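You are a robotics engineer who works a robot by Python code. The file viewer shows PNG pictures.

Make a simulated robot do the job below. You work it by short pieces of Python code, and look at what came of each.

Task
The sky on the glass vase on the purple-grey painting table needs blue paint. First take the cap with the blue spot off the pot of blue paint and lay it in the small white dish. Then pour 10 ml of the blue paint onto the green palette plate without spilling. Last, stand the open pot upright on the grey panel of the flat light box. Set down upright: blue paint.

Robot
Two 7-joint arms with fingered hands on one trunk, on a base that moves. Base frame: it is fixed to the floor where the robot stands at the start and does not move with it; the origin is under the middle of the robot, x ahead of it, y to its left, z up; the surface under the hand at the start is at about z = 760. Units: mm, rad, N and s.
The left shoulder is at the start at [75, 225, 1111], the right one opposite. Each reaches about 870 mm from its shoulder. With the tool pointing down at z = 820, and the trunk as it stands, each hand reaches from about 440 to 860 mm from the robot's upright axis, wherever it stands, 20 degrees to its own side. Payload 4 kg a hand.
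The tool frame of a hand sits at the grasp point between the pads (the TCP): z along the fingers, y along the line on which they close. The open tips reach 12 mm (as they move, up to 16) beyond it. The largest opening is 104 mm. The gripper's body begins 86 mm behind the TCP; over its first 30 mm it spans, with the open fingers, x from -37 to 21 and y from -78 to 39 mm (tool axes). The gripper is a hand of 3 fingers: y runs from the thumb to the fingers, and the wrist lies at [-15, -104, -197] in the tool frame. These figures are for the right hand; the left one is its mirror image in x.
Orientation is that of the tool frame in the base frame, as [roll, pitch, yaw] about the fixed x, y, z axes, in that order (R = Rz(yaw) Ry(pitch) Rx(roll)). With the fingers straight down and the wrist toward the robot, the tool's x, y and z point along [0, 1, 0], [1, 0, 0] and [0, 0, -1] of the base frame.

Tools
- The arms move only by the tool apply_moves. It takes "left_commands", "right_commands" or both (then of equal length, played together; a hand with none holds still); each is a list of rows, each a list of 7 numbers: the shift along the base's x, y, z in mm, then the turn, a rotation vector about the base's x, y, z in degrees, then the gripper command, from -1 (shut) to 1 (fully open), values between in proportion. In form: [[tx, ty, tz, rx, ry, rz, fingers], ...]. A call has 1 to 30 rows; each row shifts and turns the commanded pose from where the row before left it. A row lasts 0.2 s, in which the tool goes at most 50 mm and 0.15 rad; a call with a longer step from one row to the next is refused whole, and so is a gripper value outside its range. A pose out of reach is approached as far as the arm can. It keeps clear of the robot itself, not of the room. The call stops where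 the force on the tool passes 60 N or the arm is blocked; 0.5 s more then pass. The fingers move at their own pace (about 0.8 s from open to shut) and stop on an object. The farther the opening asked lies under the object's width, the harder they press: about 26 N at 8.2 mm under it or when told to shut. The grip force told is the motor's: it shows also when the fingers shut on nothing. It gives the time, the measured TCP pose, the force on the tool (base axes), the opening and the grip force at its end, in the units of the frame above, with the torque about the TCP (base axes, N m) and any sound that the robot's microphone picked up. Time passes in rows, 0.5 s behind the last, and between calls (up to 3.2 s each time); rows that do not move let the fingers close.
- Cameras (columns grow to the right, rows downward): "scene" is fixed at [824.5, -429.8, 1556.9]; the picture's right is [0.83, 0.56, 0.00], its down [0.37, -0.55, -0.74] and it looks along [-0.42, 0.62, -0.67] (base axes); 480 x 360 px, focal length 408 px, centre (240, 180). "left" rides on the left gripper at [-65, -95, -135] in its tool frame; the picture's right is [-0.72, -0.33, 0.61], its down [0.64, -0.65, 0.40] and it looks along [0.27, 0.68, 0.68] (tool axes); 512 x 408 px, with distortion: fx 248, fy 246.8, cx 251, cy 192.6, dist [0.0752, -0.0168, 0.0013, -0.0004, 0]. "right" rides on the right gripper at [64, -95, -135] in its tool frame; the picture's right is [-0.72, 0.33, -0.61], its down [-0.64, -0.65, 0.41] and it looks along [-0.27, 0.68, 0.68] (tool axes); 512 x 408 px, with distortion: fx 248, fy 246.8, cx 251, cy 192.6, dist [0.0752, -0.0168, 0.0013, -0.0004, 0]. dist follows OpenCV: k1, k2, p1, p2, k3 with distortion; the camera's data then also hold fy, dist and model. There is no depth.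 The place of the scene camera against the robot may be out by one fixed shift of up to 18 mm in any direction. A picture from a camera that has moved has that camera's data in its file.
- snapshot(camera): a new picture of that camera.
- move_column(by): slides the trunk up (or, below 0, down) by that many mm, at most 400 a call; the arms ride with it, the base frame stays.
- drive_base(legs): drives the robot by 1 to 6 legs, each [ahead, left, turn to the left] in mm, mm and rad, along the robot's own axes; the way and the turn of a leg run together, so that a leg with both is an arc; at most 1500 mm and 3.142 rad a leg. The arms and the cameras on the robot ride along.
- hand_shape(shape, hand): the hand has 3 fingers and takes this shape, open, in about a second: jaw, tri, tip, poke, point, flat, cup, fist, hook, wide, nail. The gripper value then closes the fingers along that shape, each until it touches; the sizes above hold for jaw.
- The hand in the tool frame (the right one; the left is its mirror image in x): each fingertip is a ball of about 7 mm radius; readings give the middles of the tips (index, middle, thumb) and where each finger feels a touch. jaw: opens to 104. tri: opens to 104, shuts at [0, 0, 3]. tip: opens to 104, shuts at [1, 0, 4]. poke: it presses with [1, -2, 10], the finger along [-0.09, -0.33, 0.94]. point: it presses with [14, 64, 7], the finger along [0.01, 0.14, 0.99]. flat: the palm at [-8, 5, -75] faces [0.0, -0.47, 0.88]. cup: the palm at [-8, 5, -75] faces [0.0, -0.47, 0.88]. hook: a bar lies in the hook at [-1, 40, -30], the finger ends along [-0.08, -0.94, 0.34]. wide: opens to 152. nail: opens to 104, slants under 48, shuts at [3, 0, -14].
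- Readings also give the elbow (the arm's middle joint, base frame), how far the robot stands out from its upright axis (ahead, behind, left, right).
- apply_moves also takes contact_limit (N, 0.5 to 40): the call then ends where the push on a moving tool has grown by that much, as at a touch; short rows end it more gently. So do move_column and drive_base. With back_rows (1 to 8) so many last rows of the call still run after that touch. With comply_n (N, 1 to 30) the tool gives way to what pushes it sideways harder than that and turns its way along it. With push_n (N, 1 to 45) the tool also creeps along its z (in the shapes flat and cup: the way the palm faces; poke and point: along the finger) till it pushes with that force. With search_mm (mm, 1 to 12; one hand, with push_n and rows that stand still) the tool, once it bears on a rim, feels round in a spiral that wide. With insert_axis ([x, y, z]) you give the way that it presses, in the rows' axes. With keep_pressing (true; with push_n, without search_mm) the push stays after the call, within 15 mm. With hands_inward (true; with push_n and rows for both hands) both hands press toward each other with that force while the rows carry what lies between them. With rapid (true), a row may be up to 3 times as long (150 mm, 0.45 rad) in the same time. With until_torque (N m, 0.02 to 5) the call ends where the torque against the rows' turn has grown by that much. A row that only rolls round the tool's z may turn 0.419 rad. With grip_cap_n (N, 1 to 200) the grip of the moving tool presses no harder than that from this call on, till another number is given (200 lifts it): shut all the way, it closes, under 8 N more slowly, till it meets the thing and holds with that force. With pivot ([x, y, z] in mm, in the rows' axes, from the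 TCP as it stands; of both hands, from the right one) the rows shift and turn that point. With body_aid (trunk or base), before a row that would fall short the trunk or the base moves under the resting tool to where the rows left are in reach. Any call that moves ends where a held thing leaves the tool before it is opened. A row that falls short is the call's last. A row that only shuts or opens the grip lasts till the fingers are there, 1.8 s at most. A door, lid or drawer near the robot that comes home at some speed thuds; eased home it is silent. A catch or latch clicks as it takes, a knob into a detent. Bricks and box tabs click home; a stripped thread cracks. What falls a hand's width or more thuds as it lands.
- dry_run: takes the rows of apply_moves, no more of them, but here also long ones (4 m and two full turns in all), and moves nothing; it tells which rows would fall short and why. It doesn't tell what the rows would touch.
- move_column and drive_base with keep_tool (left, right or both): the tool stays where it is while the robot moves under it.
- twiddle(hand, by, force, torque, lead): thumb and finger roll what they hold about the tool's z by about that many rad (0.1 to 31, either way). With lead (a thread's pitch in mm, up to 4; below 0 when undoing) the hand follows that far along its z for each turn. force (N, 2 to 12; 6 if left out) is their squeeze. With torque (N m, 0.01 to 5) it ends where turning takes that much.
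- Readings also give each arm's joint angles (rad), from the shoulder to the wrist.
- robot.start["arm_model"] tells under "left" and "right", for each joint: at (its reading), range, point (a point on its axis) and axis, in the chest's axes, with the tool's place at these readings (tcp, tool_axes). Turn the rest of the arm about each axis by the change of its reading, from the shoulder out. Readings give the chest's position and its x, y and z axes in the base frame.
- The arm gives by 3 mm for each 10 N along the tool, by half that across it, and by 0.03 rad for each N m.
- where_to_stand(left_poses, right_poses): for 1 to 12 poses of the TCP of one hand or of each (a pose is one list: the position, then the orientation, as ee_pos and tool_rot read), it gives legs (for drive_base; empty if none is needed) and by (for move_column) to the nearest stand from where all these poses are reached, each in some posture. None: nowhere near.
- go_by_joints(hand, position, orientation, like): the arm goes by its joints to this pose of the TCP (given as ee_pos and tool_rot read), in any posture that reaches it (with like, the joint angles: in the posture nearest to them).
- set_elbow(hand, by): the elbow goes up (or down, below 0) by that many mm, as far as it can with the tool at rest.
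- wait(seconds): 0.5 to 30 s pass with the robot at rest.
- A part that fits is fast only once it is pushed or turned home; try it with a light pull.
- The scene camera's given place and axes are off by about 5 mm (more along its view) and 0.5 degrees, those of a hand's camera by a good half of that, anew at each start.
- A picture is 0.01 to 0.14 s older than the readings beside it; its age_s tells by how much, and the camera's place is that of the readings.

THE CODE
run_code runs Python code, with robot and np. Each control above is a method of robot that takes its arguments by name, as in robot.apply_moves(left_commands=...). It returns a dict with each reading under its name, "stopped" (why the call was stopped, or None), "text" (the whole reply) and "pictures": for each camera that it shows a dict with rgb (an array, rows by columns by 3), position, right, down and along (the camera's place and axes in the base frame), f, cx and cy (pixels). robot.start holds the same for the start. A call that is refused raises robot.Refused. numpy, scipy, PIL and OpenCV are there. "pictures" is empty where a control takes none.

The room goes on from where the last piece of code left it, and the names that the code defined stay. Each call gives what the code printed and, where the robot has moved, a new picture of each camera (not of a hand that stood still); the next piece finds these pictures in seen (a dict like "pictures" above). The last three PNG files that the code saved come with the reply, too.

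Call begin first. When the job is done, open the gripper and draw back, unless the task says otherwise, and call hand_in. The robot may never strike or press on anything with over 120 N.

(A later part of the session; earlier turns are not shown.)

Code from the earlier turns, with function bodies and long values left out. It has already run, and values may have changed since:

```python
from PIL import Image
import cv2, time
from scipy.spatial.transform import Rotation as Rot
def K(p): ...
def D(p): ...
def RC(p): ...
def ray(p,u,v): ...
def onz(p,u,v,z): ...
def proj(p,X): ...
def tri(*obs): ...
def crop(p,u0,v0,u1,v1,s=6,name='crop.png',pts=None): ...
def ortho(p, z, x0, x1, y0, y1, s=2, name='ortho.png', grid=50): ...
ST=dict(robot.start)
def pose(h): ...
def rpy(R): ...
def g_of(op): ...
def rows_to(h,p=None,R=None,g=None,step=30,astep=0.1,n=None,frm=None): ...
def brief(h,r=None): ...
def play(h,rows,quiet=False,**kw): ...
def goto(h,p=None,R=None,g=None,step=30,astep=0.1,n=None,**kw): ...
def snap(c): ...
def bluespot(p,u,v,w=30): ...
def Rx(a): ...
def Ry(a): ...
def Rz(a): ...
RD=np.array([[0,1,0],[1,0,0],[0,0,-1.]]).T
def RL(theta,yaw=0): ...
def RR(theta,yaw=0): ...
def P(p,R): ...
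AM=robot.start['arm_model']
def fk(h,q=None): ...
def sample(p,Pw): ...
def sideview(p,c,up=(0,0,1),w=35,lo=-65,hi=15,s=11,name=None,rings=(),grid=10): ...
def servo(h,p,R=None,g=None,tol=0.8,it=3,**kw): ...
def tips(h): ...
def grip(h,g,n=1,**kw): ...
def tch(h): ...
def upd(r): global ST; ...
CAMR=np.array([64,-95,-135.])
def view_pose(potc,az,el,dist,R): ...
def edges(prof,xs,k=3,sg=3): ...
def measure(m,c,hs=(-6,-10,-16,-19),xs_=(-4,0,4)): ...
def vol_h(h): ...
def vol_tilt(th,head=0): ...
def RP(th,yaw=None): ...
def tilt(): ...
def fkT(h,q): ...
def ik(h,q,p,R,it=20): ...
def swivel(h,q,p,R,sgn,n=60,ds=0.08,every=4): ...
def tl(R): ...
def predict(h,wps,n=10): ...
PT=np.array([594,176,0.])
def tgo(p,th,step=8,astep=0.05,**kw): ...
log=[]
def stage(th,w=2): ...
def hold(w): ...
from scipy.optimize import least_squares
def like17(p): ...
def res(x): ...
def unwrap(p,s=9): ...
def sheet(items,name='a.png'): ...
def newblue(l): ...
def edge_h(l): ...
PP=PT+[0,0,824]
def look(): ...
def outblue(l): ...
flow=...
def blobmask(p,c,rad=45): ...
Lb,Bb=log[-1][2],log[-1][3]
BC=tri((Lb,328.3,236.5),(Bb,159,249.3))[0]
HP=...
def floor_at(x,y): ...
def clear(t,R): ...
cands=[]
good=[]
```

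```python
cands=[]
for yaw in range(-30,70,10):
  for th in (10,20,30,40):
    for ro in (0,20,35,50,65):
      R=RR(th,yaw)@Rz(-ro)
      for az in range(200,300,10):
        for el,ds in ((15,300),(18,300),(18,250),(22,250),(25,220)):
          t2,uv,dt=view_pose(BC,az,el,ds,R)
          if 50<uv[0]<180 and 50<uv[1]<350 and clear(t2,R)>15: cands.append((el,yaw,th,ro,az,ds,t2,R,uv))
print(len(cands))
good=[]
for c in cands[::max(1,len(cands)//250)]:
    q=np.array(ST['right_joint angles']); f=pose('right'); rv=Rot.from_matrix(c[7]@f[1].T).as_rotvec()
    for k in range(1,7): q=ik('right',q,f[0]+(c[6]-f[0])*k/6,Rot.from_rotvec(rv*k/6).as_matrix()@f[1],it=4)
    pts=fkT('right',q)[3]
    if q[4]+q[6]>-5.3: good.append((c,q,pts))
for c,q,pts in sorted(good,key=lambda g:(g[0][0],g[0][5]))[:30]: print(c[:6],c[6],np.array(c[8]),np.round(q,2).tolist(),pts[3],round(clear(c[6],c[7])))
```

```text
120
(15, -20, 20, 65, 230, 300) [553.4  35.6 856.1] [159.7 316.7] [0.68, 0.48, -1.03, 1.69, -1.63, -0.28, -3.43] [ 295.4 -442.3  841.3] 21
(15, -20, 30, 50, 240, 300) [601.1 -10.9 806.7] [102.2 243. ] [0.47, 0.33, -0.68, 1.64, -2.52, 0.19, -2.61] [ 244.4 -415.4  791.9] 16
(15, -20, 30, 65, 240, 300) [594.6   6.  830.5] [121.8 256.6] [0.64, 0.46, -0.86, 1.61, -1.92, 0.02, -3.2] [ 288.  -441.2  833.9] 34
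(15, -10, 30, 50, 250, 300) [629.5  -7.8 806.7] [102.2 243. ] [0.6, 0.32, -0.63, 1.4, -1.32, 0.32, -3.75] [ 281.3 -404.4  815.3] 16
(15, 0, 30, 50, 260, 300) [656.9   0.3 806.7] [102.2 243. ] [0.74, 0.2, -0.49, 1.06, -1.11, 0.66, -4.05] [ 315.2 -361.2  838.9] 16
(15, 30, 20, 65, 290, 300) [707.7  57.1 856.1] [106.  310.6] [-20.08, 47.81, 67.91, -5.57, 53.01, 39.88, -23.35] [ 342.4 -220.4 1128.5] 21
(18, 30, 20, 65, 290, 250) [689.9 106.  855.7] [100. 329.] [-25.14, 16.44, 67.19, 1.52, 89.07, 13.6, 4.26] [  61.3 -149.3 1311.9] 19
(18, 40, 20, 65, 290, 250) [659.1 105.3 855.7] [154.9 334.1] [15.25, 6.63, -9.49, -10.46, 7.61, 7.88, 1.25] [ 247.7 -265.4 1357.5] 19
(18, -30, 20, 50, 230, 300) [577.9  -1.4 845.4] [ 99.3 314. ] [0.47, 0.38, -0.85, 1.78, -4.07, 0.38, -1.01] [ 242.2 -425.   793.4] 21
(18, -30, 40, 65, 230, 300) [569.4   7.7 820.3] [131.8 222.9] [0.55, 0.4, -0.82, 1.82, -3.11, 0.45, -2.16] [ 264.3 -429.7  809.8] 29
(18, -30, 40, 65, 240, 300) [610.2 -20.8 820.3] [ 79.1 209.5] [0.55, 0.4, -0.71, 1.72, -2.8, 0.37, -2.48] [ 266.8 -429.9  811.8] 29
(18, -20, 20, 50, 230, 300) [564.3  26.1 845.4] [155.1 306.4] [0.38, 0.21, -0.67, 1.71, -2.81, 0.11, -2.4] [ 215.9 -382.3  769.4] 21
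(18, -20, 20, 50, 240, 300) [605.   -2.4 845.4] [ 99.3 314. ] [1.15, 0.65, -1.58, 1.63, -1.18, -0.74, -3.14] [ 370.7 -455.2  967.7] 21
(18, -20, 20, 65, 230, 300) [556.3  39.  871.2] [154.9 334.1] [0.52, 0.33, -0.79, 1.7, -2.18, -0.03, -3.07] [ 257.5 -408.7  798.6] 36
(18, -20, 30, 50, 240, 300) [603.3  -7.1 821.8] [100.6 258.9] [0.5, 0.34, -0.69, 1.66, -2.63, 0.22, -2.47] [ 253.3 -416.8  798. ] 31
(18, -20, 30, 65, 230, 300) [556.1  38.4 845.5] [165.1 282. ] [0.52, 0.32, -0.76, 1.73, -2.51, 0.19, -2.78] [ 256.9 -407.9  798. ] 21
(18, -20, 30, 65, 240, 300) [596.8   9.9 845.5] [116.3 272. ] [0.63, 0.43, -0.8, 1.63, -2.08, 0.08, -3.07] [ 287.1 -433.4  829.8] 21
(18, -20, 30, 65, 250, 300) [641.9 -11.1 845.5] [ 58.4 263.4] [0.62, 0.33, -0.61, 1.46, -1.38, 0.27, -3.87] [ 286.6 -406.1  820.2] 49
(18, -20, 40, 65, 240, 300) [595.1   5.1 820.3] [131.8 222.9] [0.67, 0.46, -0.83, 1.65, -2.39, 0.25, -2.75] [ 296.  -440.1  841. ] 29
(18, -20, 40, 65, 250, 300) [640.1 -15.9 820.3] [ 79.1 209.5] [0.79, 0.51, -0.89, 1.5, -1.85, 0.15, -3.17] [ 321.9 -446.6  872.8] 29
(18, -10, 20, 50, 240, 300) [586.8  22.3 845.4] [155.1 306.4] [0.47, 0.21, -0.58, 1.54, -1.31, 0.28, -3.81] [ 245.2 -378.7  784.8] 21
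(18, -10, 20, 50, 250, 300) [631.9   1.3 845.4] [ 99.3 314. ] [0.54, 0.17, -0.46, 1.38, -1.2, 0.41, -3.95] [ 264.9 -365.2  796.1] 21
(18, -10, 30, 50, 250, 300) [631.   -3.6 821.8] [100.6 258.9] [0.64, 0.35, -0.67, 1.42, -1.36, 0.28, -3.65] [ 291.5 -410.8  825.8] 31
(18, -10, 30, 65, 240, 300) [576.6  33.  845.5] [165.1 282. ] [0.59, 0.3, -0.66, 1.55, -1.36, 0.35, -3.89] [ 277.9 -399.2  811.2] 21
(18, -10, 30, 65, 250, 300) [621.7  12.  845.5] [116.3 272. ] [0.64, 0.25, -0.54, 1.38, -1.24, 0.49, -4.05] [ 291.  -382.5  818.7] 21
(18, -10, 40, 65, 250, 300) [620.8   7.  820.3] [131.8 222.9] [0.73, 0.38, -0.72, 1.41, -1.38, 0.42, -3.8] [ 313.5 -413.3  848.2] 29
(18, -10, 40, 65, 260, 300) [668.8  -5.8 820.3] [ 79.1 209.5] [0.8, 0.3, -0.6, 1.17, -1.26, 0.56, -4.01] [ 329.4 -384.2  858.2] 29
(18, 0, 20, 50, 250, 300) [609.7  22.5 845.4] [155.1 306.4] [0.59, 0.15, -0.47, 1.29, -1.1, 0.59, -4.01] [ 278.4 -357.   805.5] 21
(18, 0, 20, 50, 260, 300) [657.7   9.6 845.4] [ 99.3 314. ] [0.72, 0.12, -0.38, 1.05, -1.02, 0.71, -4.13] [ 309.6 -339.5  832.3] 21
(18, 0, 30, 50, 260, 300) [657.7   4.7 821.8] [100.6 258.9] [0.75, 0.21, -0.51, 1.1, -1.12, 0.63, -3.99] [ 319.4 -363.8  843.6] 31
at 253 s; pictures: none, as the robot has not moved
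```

```python
RV2=RR(12,15)
t2=np.array([610,-25,835.]); print(clear(t2,RV2)); predict('right',[(t2,RV2)])
print(robot.dry_run(right_commands=rows_to('right',t2,RV2,step=15))['text'])
goto('right',t2+[0,0,20],RV2,step=15); goto('right',t2,RV2,step=6,contact_limit=5); print(fk('right'))
upd(robot.wait(seconds=1)); look(); Lb,Bb=log[-1][2],log[-1][3]
def zoom(p,c,w=30,s=12):
    u,v=proj(p,c)[0].round().astype(int); return np.array(Image.fromarray(p['rgb']).crop((u-w,v-w,u+w,v+w)).resize((2*w*s,2*w*s),Image.BICUBIC))
Image.fromarray(np.hstack([zoom(Lb,BC),zoom(Bb,BC)])).save('a.png')
```

```text
25.208191399320185
[0.76, 0.52, -0.82, 1.41, -1.15, 0.44, -2.81] elbow [ 316.9 -451.6  869.5] wrist [ 559.9 -241.5  861.2]
every row is in reach
right fingertips at the last pose, as now bent (base frame): [[637.0, -12.0, 840.0], [637.0, -15.0, 823.0], [582.0, -28.0, 834.0]]
right t 254.4 pos [610.1, -24.6, 854.8] rot [-3.108, -1.364, 1.796] F [0.7, -0.1, 0.6] T [-0.01, -0.01, 0.04] open 43.6 gf 0.0 stop None
right t 255.6 pos [611.5, -24.5, 835.5] rot [3.133, -1.364, 1.839] F [1.1, 0.8, -0.7] T [0.02, 0.0, 0.0] open 43.6 gf 0.0 stop None
[[  69.2 -272.4 1054.9]
 [  83.3 -340.8 1060.3]
 [ 147.4 -381.4 1001.4]
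 [ 315.3 -452.7  868. ]
 [ 404.5 -395.9  853.7]
 [ 557.3 -241.3  863. ]
 [ 578.3 -191.3  854.2]
 [ 607.9  -24.9  838. ]]
at 257 s; pictures: scene, right, a.png
```

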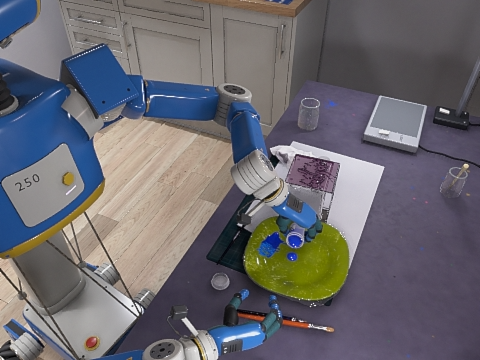

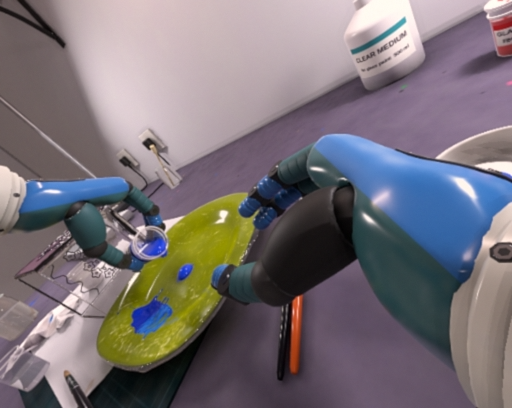

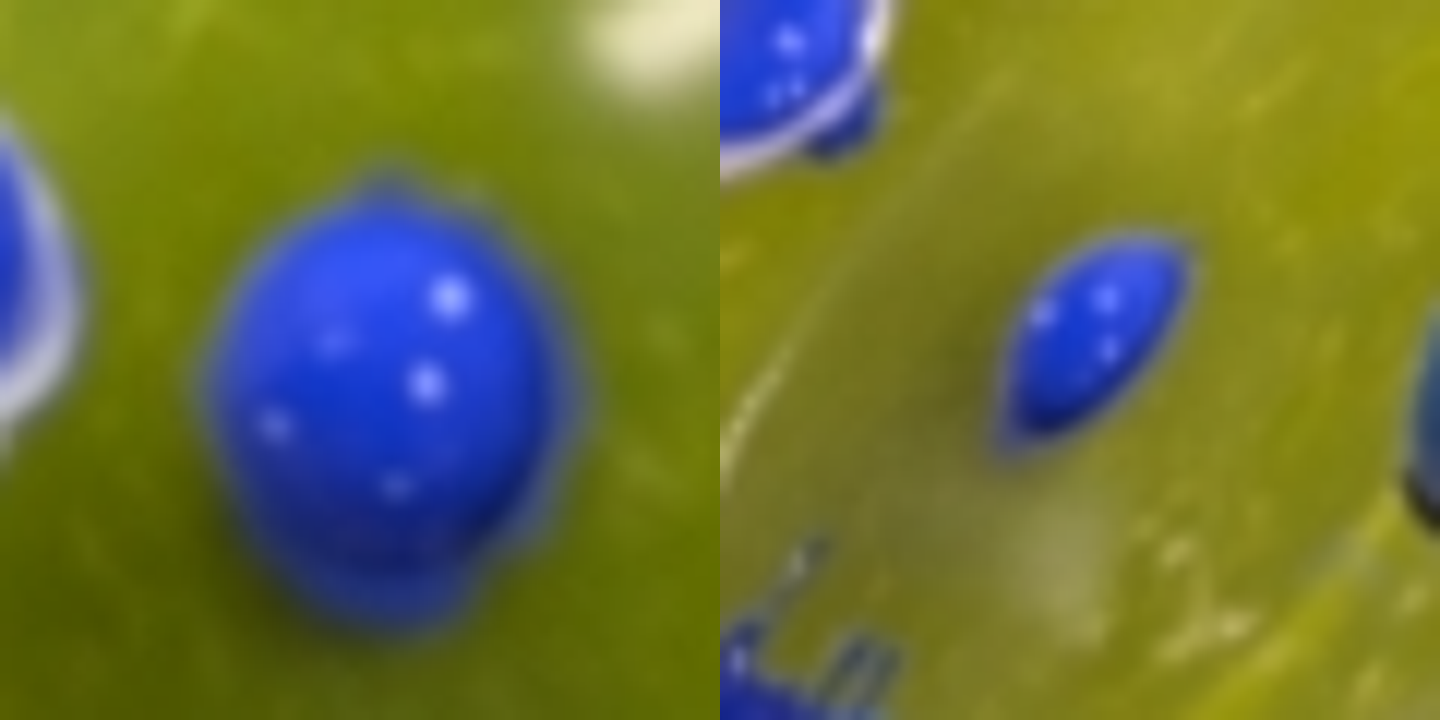

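```python
ZF=767.5
def contour(p,c,w=70,s=6,seed=None):
    u,v=(proj(p,c)[0] if seed is None else np.array(seed)).round().astype(int)
    u0,v0=max(u-w,0),max(v-w,0)
    a=cv2.resize(p['rgb'][v0:v+w,u0:u+w].astype('f4'),None,fx=s,fy=s,interpolation=cv2.INTER_CUBIC)
    lin=(np.clip(a,0,255)/255)**2.2
    sc=a[...,2]-a[...,1]
    m=(sc>15).astype('u1'); m=cv2.morphologyEx(m,cv2.MORPH_CLOSE,np.ones((2*s+1,2*s+1),'u1'))
    n,l,st,ce=cv2.connectedComponentsWithStats(m); yy,xx=int((v-v0+.5)*s),int((u-u0+.5)*s)
    i=l[yy,xx]
    if i==0: i=1+np.argmin(np.hypot(ce[1:,0]-xx,ce[1:,1]-yy))
    cs=max(cv2.findContours((l==i).astype('u1'),cv2.RETR_EXTERNAL,cv2.CHAIN_APPROX_NONE)[0],key=len)[:,0]
    return (cs+.5)/s-.5+[u0,v0]
RHO,PHI=np.meshgrid(np.sin(np.linspace(0,np.pi/2,22)),np.linspace(0,2*np.pi,60,endpoint=False))
def dome(x,pw,qw):
    cx,cy,R,e1,e2,H=x[:6]; rr=R+e1*np.cos(2*PHI)+e2*np.sin(2*PHI)
    return np.stack([cx+RHO*rr*np.cos(PHI),cy+RHO*rr*np.sin(PHI),ZF+H*(1-RHO**pw)**qw],-1).reshape(-1,3)
def fitdome(ps,c,pw=2,qw=0.6,show=None,cons=None):
    cons=cons or [contour(p,c) for p in ps]; dirs=np.array([[np.cos(a),np.sin(a)] for a in np.linspace(0,2*np.pi,32,endpoint=False)])
    sup=[(k@dirs.T).max(0) for k in cons]
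    def res(x):
        Pm=dome(x,pw,qw); out=[]
        for i,p in enumerate(ps):
            uv=proj(p,Pm)+(x[6+2*(i-1):8+2*(i-1)] if i else 0); out+=list((uv@dirs.T).max(0)-sup[i])
        return np.array(out)
    f=least_squares(res,[c[0],c[1],15,0,0,7]+[0,0]*(len(ps)-1),loss='soft_l1',f_scale=0.5); x=f.x
    r=np.linspace(0,1,2000); k=np.trapezoid((1-r**pw)**qw*2*r,r) if hasattr(np,'trapezoid') else np.trapz((1-r**pw)**qw*2*r,r)
    V=np.pi*(x[2]**2+(x[3]**2+x[4]**2)/2)*x[5]*k/1000
    if show:
        ims=[]
        for i,p in enumerate(ps):
            u,v=proj(p,c)[0].round().astype(int); w=int(np.abs(cons[i]-[u,v]).max())+8; s=760/(2*w)
            a=np.array(Image.fromarray(p['rgb']).crop((u-w,v-w,u+w,v+w)).resize((760,760),Image.BICUBIC))
            uv=proj(p,dome(x,pw,qw))+(x[6+2*(i-1):8+2*(i-1)] if i else 0)
            cv2.polylines(a,[cv2.convexHull(((uv-[u-w,v-w]+.5)*s).astype('i4'))],True,(255,0,0),1)
            for q_ in cons[i][::8]: cv2.circle(a,tuple(((q_-[u-w,v-w]+.5)*s).astype(int).tolist()),1,(255,255,255),-1)
            ims.append(a)
        Image.fromarray(np.hstack(ims)).save(show)
    return round(V,2),x[:6],round(float(np.sqrt(np.mean(f.fun**2))),2)
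for pw,qw in ((2,0.5),(2,0.75),(2,1),(3,0.6)): print(pw,qw,fitdome([Lb,Bb],BC+[0,0,2],pw,qw,show='a.png' if qw==.75 else None))
```

```text
2 0.5 (np.float64(2.12), array([594.8, 153.4,  13.1,   0.1,  -0.2,   5.9]), 0.53)
2 0.75 (np.float64(2.24), array([594.9, 153.6,  13.3,   0.1,  -0.2,   7.1]), 0.51)
2 1 (np.float64(2.16), array([595. , 153.7,  13.3,   0.1,  -0.1,   7.7]), 0.5)
3 0.6 (np.float64(2.08), array([594.8, 153.5,  13.2,   0.1,  -0.2,   5.4]), 0.53)
at 257 s; pictures: a.png
```

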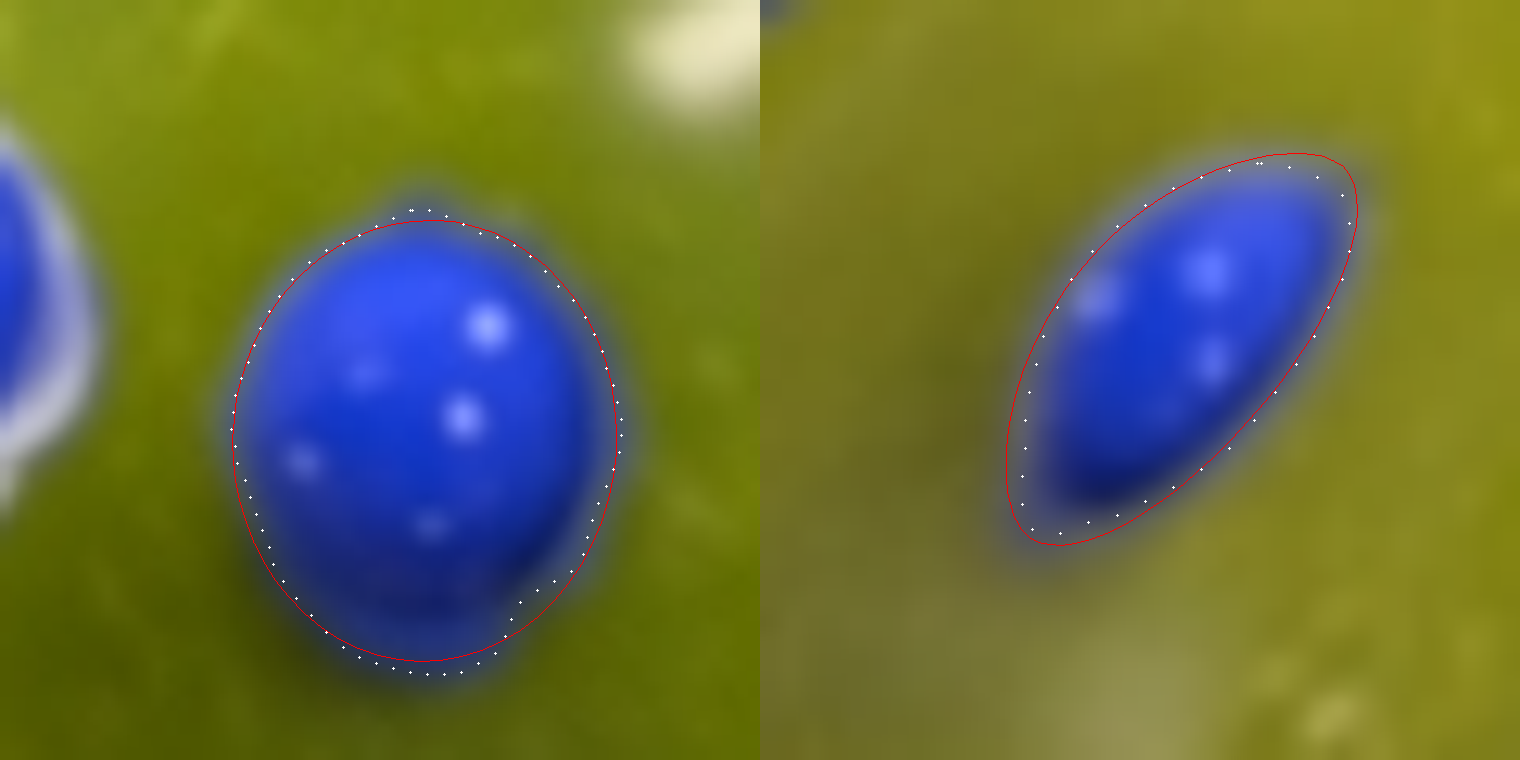

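```python
goto('right',[612,-62,838],RV2,step=8)
def camL():
    p,R=pose('left'); return p+R@np.array([-65,-95,-135.])
def area(p,c=None):
    c=BC+[0,0,2] if c is None else c
    u,v=proj(p,c)[0].round().astype(int); a=p['rgb'][v-40:v+40,u-40:u+40].astype(int); m=(a[...,2]-a[...,1]>15).astype('u1')
    n,l,st,ce=cv2.connectedComponentsWithStats(m); return int(st[l[40,40],4]) if l[40,40] else 0
def sheet2(items,name='a.png'):
    top=[np.array(Image.fromarray(l['rgb']).crop((230,150,390,310)).resize((390,390),Image.BICUBIC)) for _,_,l,b in items]
    bot=[]
    for _,_,l,b in items:
        u,v=proj(b,BC+[0,0,22])[0].round().astype(int); bot.append(np.array(Image.fromarray(b['rgb']).crop((u-42,v-42,u+42,v+42)).resize((390,390),Image.BICUBIC)))
    Image.fromarray(np.vstack([np.hstack(top),np.hstack(bot)])).save(name)
def pulse(th,holds=(),back=78,z=824):
    p=PT+[0,0,z]
    tgo(p,th,astep=0.1); look(); print('  area',area(log[-1][3]),'cam',camL())
    for w in holds:
        upd(robot.wait(seconds=w)); look(); print('  t',ST['t'],'area',area(log[-1][3]))
    tgo(p,back,astep=0.12); upd(robot.wait(seconds=1.5)); look(); print('  area',area(log[-1][3]))
    for pw,qw in ((2,0.5),(2,0.75),(3,0.6)): print(pw,qw,fitdome(list(log[-1][2:4]),BC+[0,0,2],pw,qw,show='b.png' if qw==.75 else None))
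look(); print(area(log[-1][3]))
pulse(104,holds=(0.5,))
sheet2(log[-4:])
```

```text
right t 258.0 pos [611.5, -59.8, 838.1] rot [3.133, -1.364, 1.839] F [0.2, -0.4, -0.7] T [0.01, -0.02, 0.0] open 43.6 gf 0.2 stop None
145
t 259.5 [594.6, 177.0, 823.2] tilt 104.2 [1.031, 0.911, -1.012, 1.772, 0.513, -1.936, 0.955] [333.3, 296.7, 991.6] None []
  area 155 cam [550.4  20.4 893.8]
  t 260.2 area 157
t 261.5 [594.1, 177.4, 823.4] tilt 78.2 [0.834, 1.084, -0.75, 1.913, 0.691, -1.625, 1.107] [280.1, 351.8, 982.1] None []
  area 166
2 0.5 (np.float64(2.47), array([596. , 153.6,  14.3,  -0.3,  -0.2,   5.8]), 0.62)
2 0.75 (np.float64(2.63), array([596.1, 153.8,  14.4,  -0.3,  -0.2,   7. ]), 0.61)
3 0.6 (np.float64(2.39), array([596.1, 153.7,  14.4,  -0.3,  -0.2,   5.2]), 0.62)
at 263 s; pictures: scene, right, b.png, a.png
```

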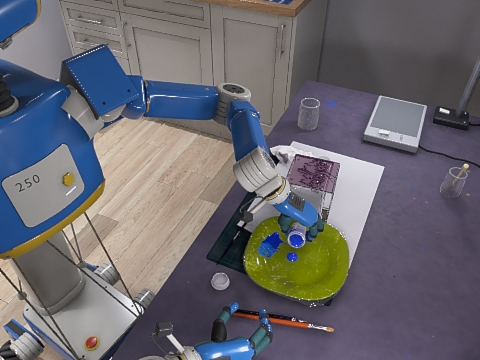

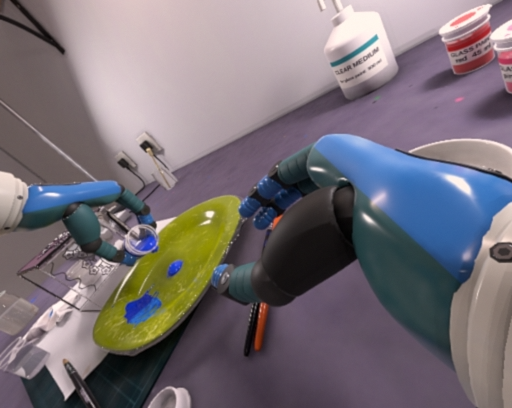

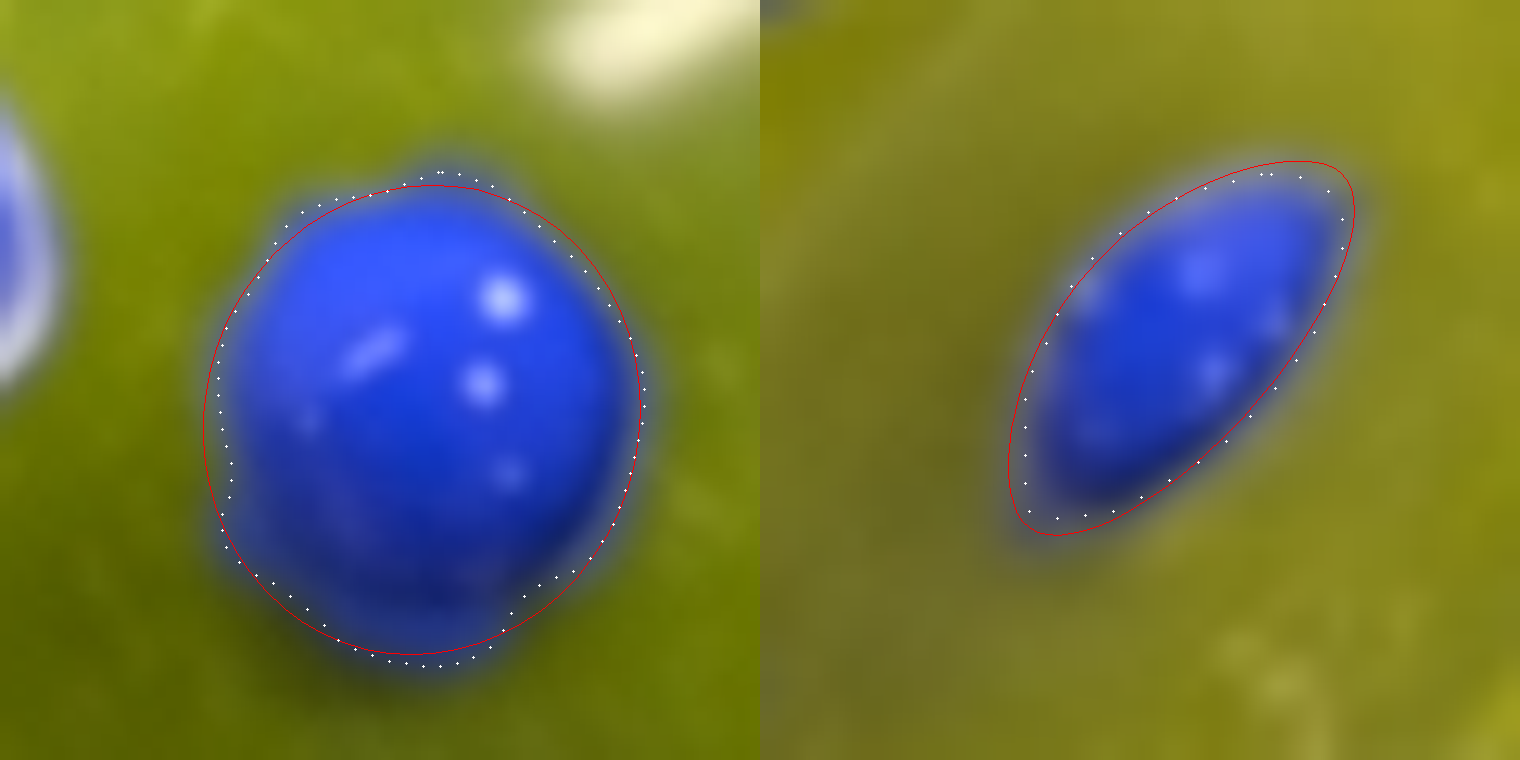

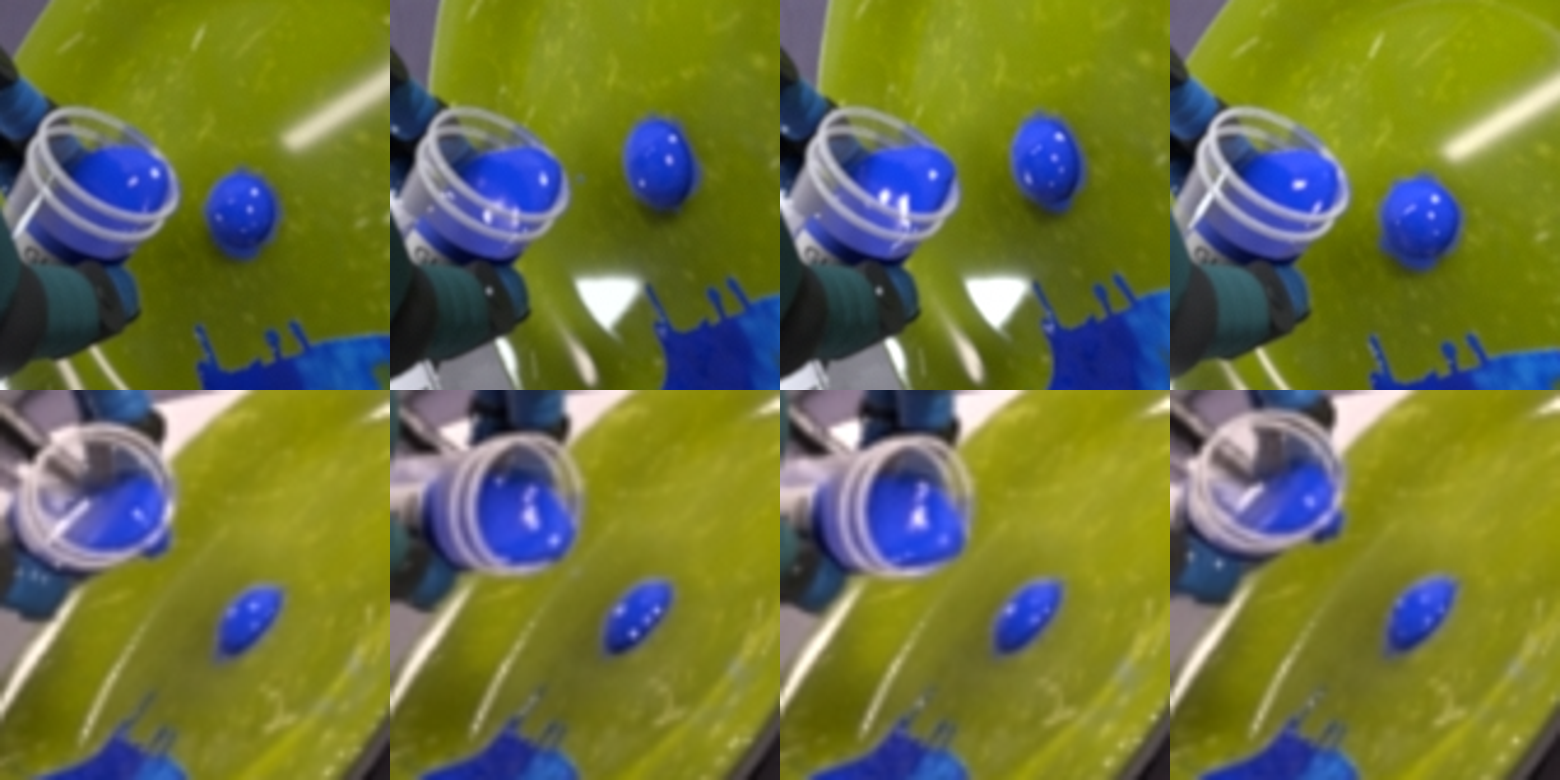

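```python
def pulse(th,holds=(),back=80,z=826,amax=1e9,pre=None):
    p=PT+[0,0,z]
    if pre: tgo(p,pre,astep=0.1)
    tgo(p,th,astep=0.06); look(); a=area(log[-1][3]); print('  area',a,'cam',camL())
    for w in holds:
        if a>amax: break
        upd(robot.wait(seconds=w)); look(); a=area(log[-1][3]); print('  t',ST['t'],'area',a)
    tgo(p,back,astep=0.12); upd(robot.wait(seconds=1.5)); look(); print('  area',area(log[-1][3]))
    for pw,qw in ((2,0.5),(2,0.75),(3,0.6)): print(pw,qw,fitdome(list(log[-1][2:4]),BC+[0,0,2],pw,qw,show='b.png' if qw==.75 else None))
pulse(111,holds=(0.5,0.5,0.7),amax=320,pre=101)
sheet2(log[-4:])
```

```text
t 264.5 [594.8, 175.6, 825.9] tilt 101.1 [1.021, 0.927, -0.983, 1.792, 0.532, -1.915, 0.977] [331.1, 301.8, 989.5] None []
t 265.6 [594.0, 175.2, 827.6] tilt 110.9 [1.098, 0.873, -1.105, 1.728, 0.492, -1.998, 0.927] [347.2, 284.5, 993.8] None []
  area 178 cam [552.7  11.4 881.8]
  t 266.3 area 229
  t 267.1 area 232
  t 267.8 area 238
t 269.5 [593.9, 176.7, 825.5] tilt 80.1 [0.855, 1.073, -0.766, 1.911, 0.686, -1.66, 1.094] [282.6, 350.4, 982.4] None []
  area 280
2 0.5 (np.float64(5.44), array([596. , 156.9,  18.7,  -0.6,  -0.2,   7.5]), 0.68)
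2 0.75 (np.float64(5.7), array([596.2, 157.1,  18.8,  -0.6,  -0.1,   8.9]), 0.66)
3 0.6 (np.float64(5.28), array([596.1, 157. ,  18.7,  -0.6,  -0.2,   6.8]), 0.67)
at 271 s; pictures: scene, b.png, a.png
```

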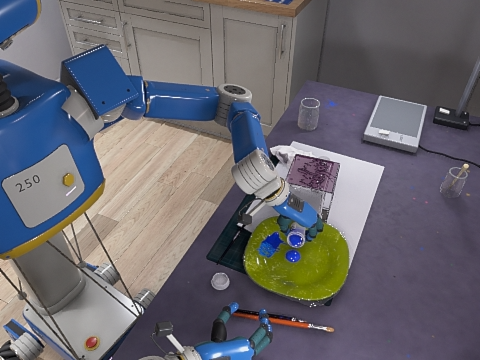

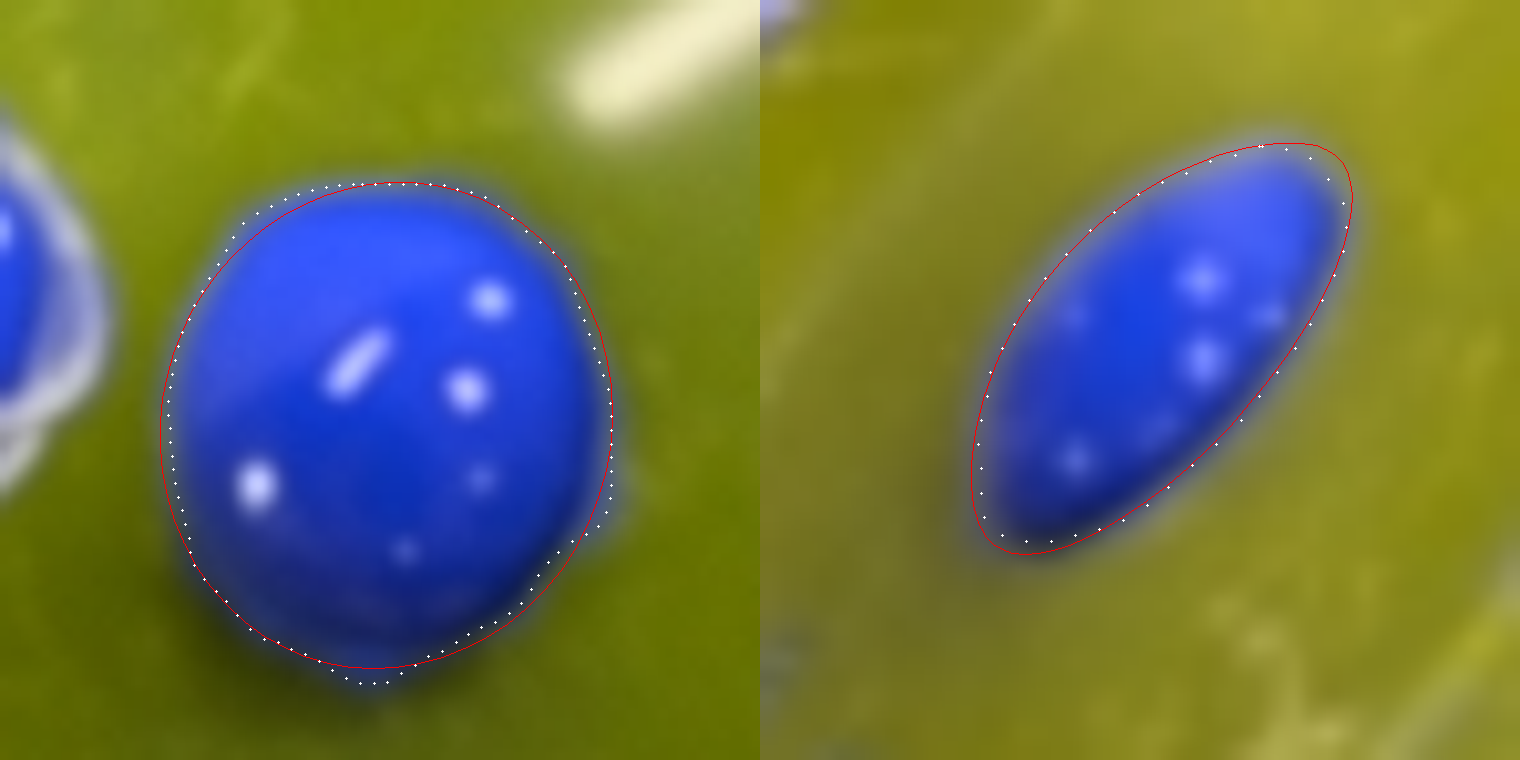

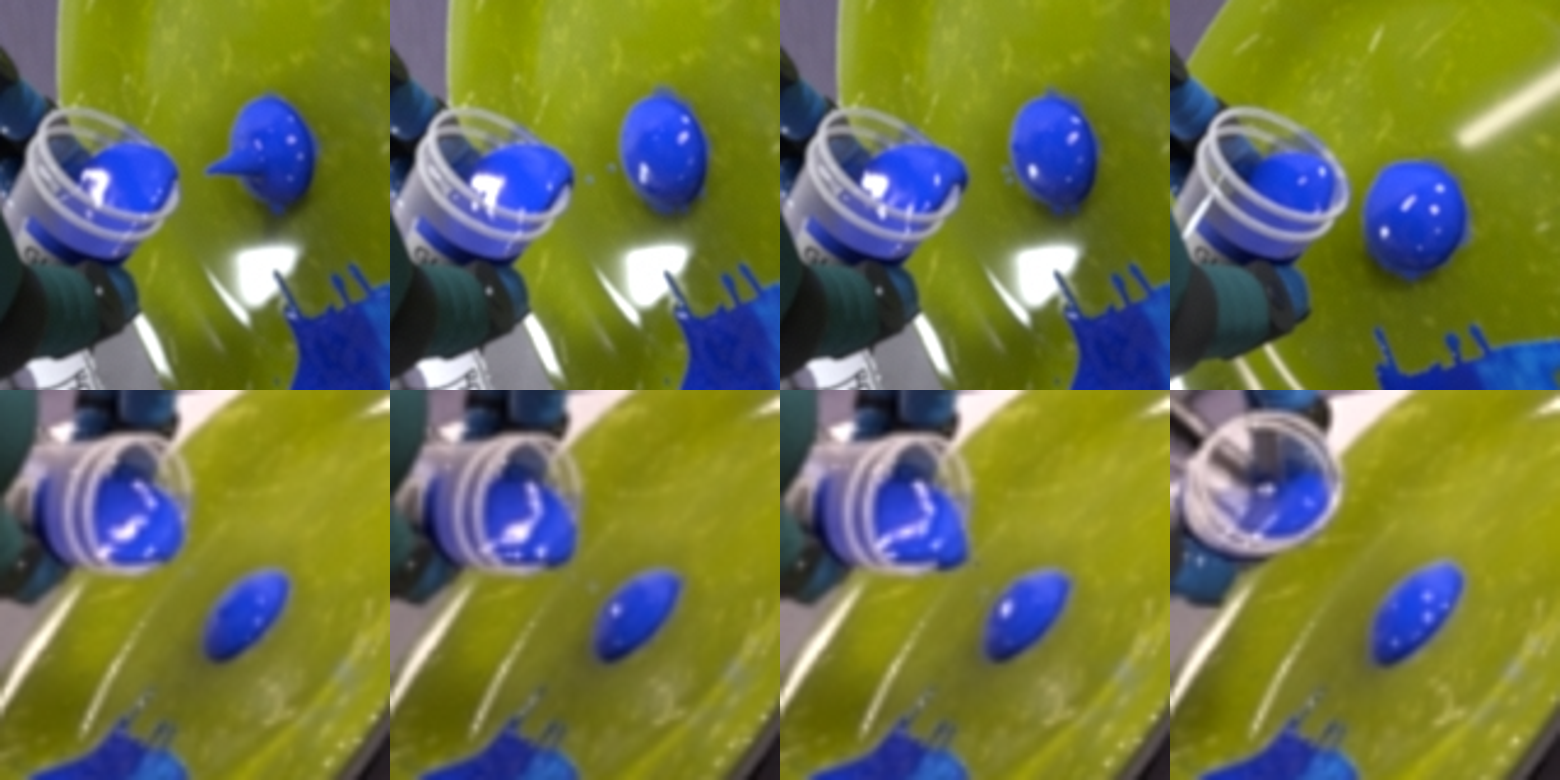

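```python
r=upd(robot.set_elbow(hand='left',by=70)); print(ST['left_joint angles'],ST['left_elbow'],tilt())
predict('left',[(PT+[0,0,828],RP(105)),(PT+[0,0,828],RP(116)),(PT+[0,0,830],RP(126))])
pulse(116,holds=(0.5,0.5,0.6),amax=335,pre=104,z=828)
sheet2(log[-4:])
```

```text
[1.14, 1.218, -1.152, 1.923, 0.852, -1.496, 1.269] [291.7, 356.0, 1055.2] 80.21806016626837
[1.28, 0.99, -1.34, 1.77, 0.74, -1.82, 1.13] elbow [ 347.6  295.8 1052.2] wrist [533.2  39.7 994.6]
[1.32, 0.9, -1.43, 1.69, 0.69, -1.93, 1.06] elbow [ 366.2  268.2 1049.3] wrist [543.4  11.7 971.1]
[1.36, 0.81, -1.52, 1.61, 0.65, -2.01, 0.98] elbow [ 379.7  243.4 1046.4] wrist [551.2  -9.7 947.1]
t 273.6 [593.0, 175.7, 828.1] tilt 104.2 [1.269, 1.002, -1.316, 1.792, 0.733, -1.824, 1.127] [342.5, 302.1, 1050.8] None []
t 274.9 [593.1, 176.5, 827.8] tilt 116.0 [1.314, 0.899, -1.408, 1.7, 0.681, -1.941, 1.044] [362.4, 272.9, 1044.3] None []
  area 280 cam [552.5   9.  869.8]
  t 275.6 area 281
  t 276.1 area 279
  t 276.7 area 282
t 278.5 [595.5, 177.8, 826.8] tilt 79.9 [1.141, 1.223, -1.138, 1.923, 0.862, -1.497, 1.26] [291.0, 356.0, 1050.5] None []
  area 282
2 0.5 (np.float64(5.48), array([596.5, 156.4,  18.6,  -0.6,  -0.2,   7.5]), 0.66)
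2 0.75 (np.float64(5.69), array([596.7, 156.7,  18.8,  -0.6,  -0.1,   9. ]), 0.64)
3 0.6 (np.float64(5.27), array([596.6, 156.5,  18.7,  -0.6,  -0.2,   6.8]), 0.66)
at 280 s; pictures: scene, b.png, a.png
```

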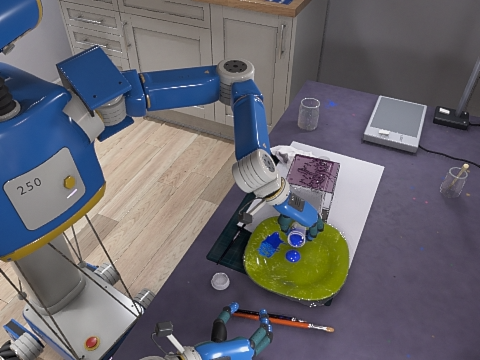

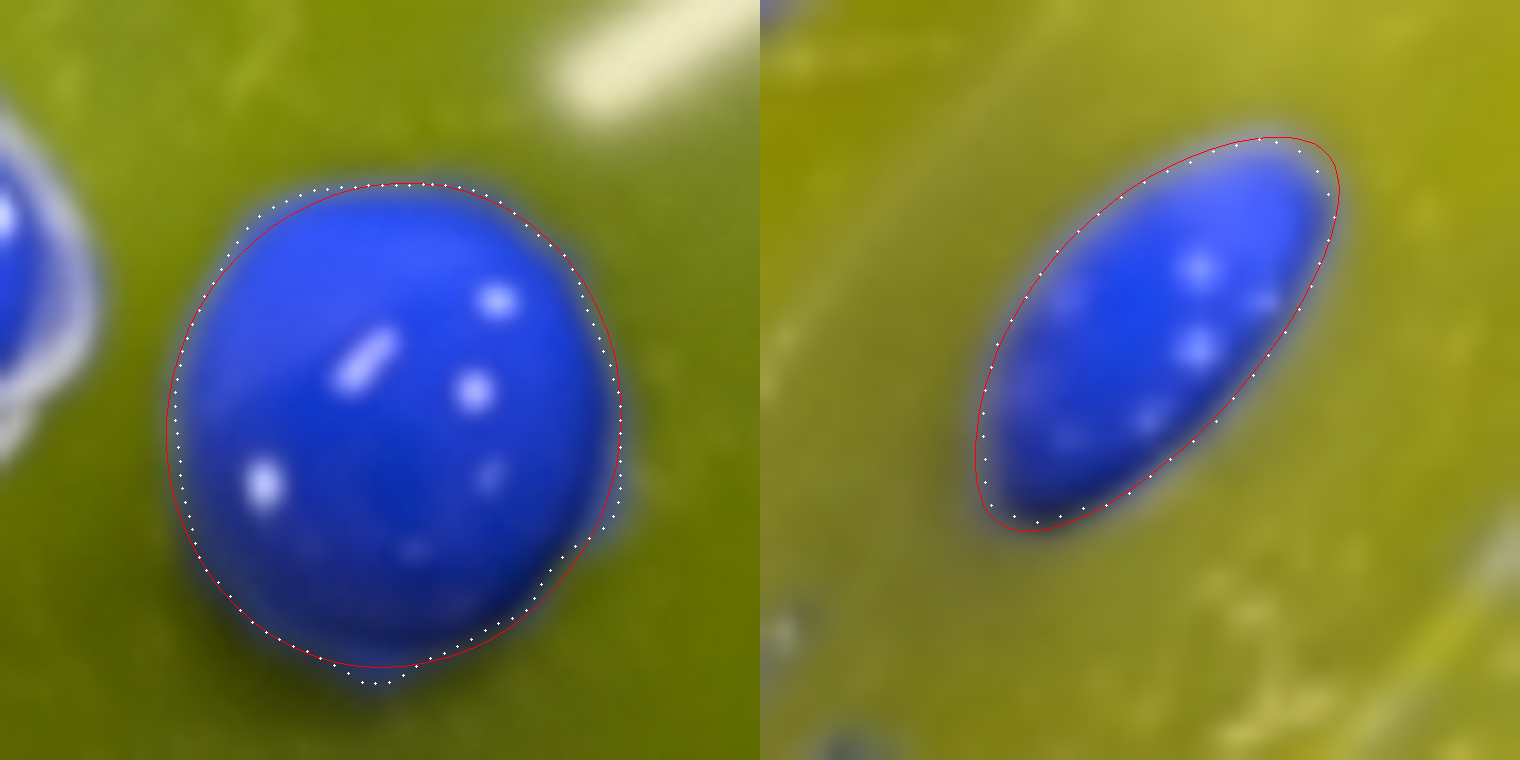

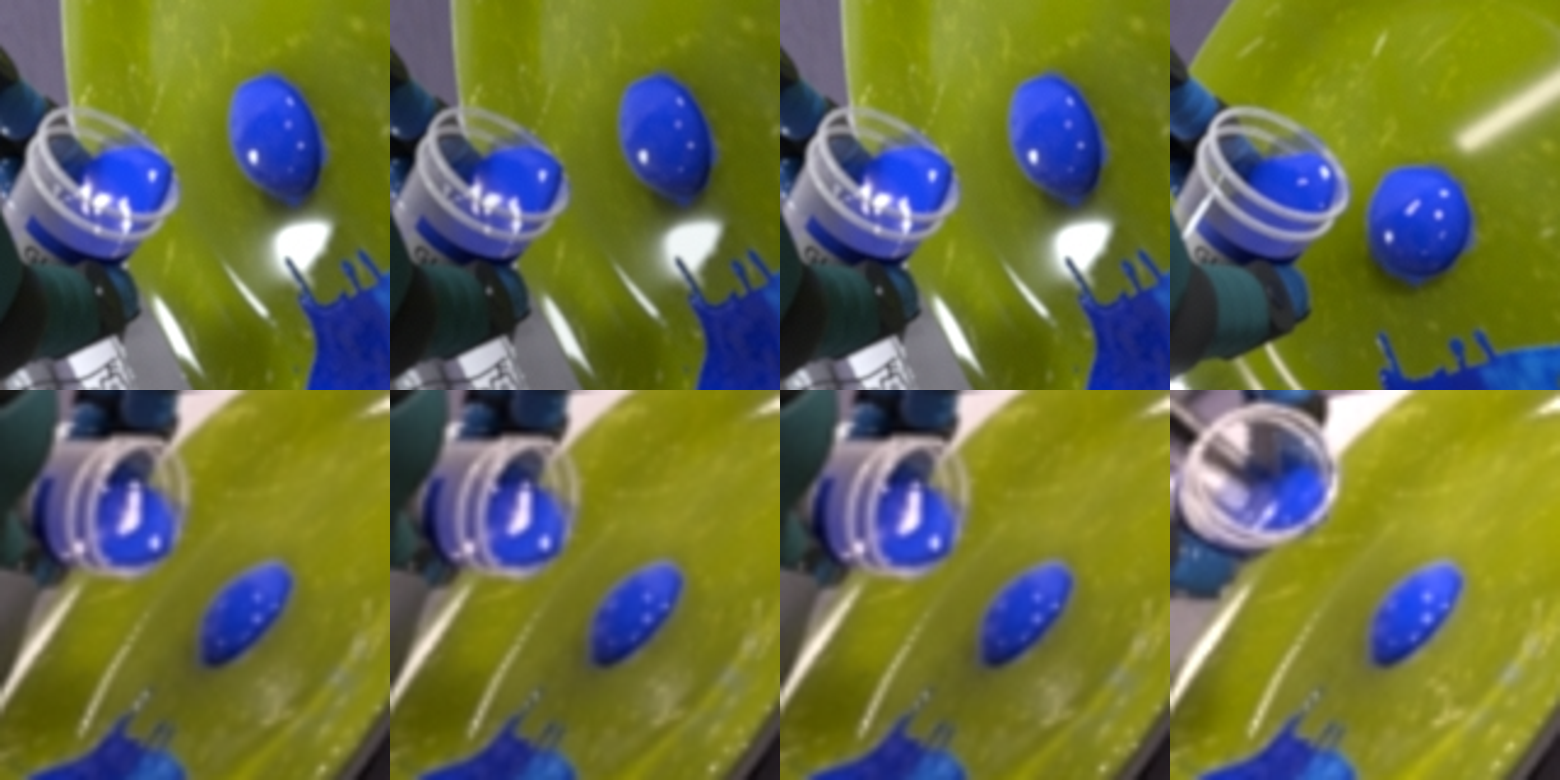

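```python
BC=np.array([596.5,156.5,769])
for pw,qw in ((2,0.5),(2,0.75),(2,1),(3,0.6),(3,1)): print(pw,qw,fitdome([log[-1][2],log[-1][3],log[-2][2]],BC+[0,0,2],pw,qw))
PT=np.array([594,171,0.])
pulse(122,holds=(0.5,0.5,0.6),amax=335,pre=110,z=829,back=90)
sheet2(log[-4:])
```

```text
2 0.5 (np.float64(6.17), array([596.5, 156.3,  18.8,  -0.4,  -0.2,   8.4]), 0.72)
2 0.75 (np.float64(6.19), array([596.6, 156.6,  19. ,  -0.5,  -0.1,   9.5]), 0.71)
2 1 (np.float64(6.08), array([596.7, 156.7,  19.1,  -0.5,  -0. ,  10.6]), 0.72)
3 0.6 (np.float64(5.9), array([596.5, 156.4,  18.8,  -0.4,  -0.1,   7.5]), 0.71)
3 1 (np.float64(5.95), array([596.7, 156.7,  19.1,  -0.5,  -0. ,   8.7]), 0.71)
t 281.6 [594.2, 169.1, 829.1] tilt 110.0 [1.307, 0.937, -1.354, 1.74, 0.719, -1.904, 1.087] [356.2, 282.6, 1043.4] None []
t 282.9 [594.3, 170.4, 830.1] tilt 122.2 [1.41, 0.841, -1.546, 1.651, 0.733, -1.974, 1.054] [376.8, 247.5, 1058.4] None []
  area 290 cam [555.7  -0.8 856. ]
  t 283.6 area 917
t 285.3 [593.5, 172.3, 829.3] tilt 89.8 [1.365, 1.155, -1.405, 1.881, 0.895, -1.576, 1.286] [320.2, 327.3, 1085.6] None []
  area 358
2 0.5 (np.float64(7.39), array([597.7, 156.5,  21.2,  -0.6,  -0.3,   7.8]), 0.71)
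2 0.75 (np.float64(7.72), array([597.9, 156.9,  21.5,  -0.7,  -0.2,   9.3]), 0.68)
3 0.6 (np.float64(6.96), array([597.8, 156.6,  21.3,  -0.6,  -0.3,   6.9]), 0.7)
at 287 s; pictures: scene, left, b.png, a.png
```

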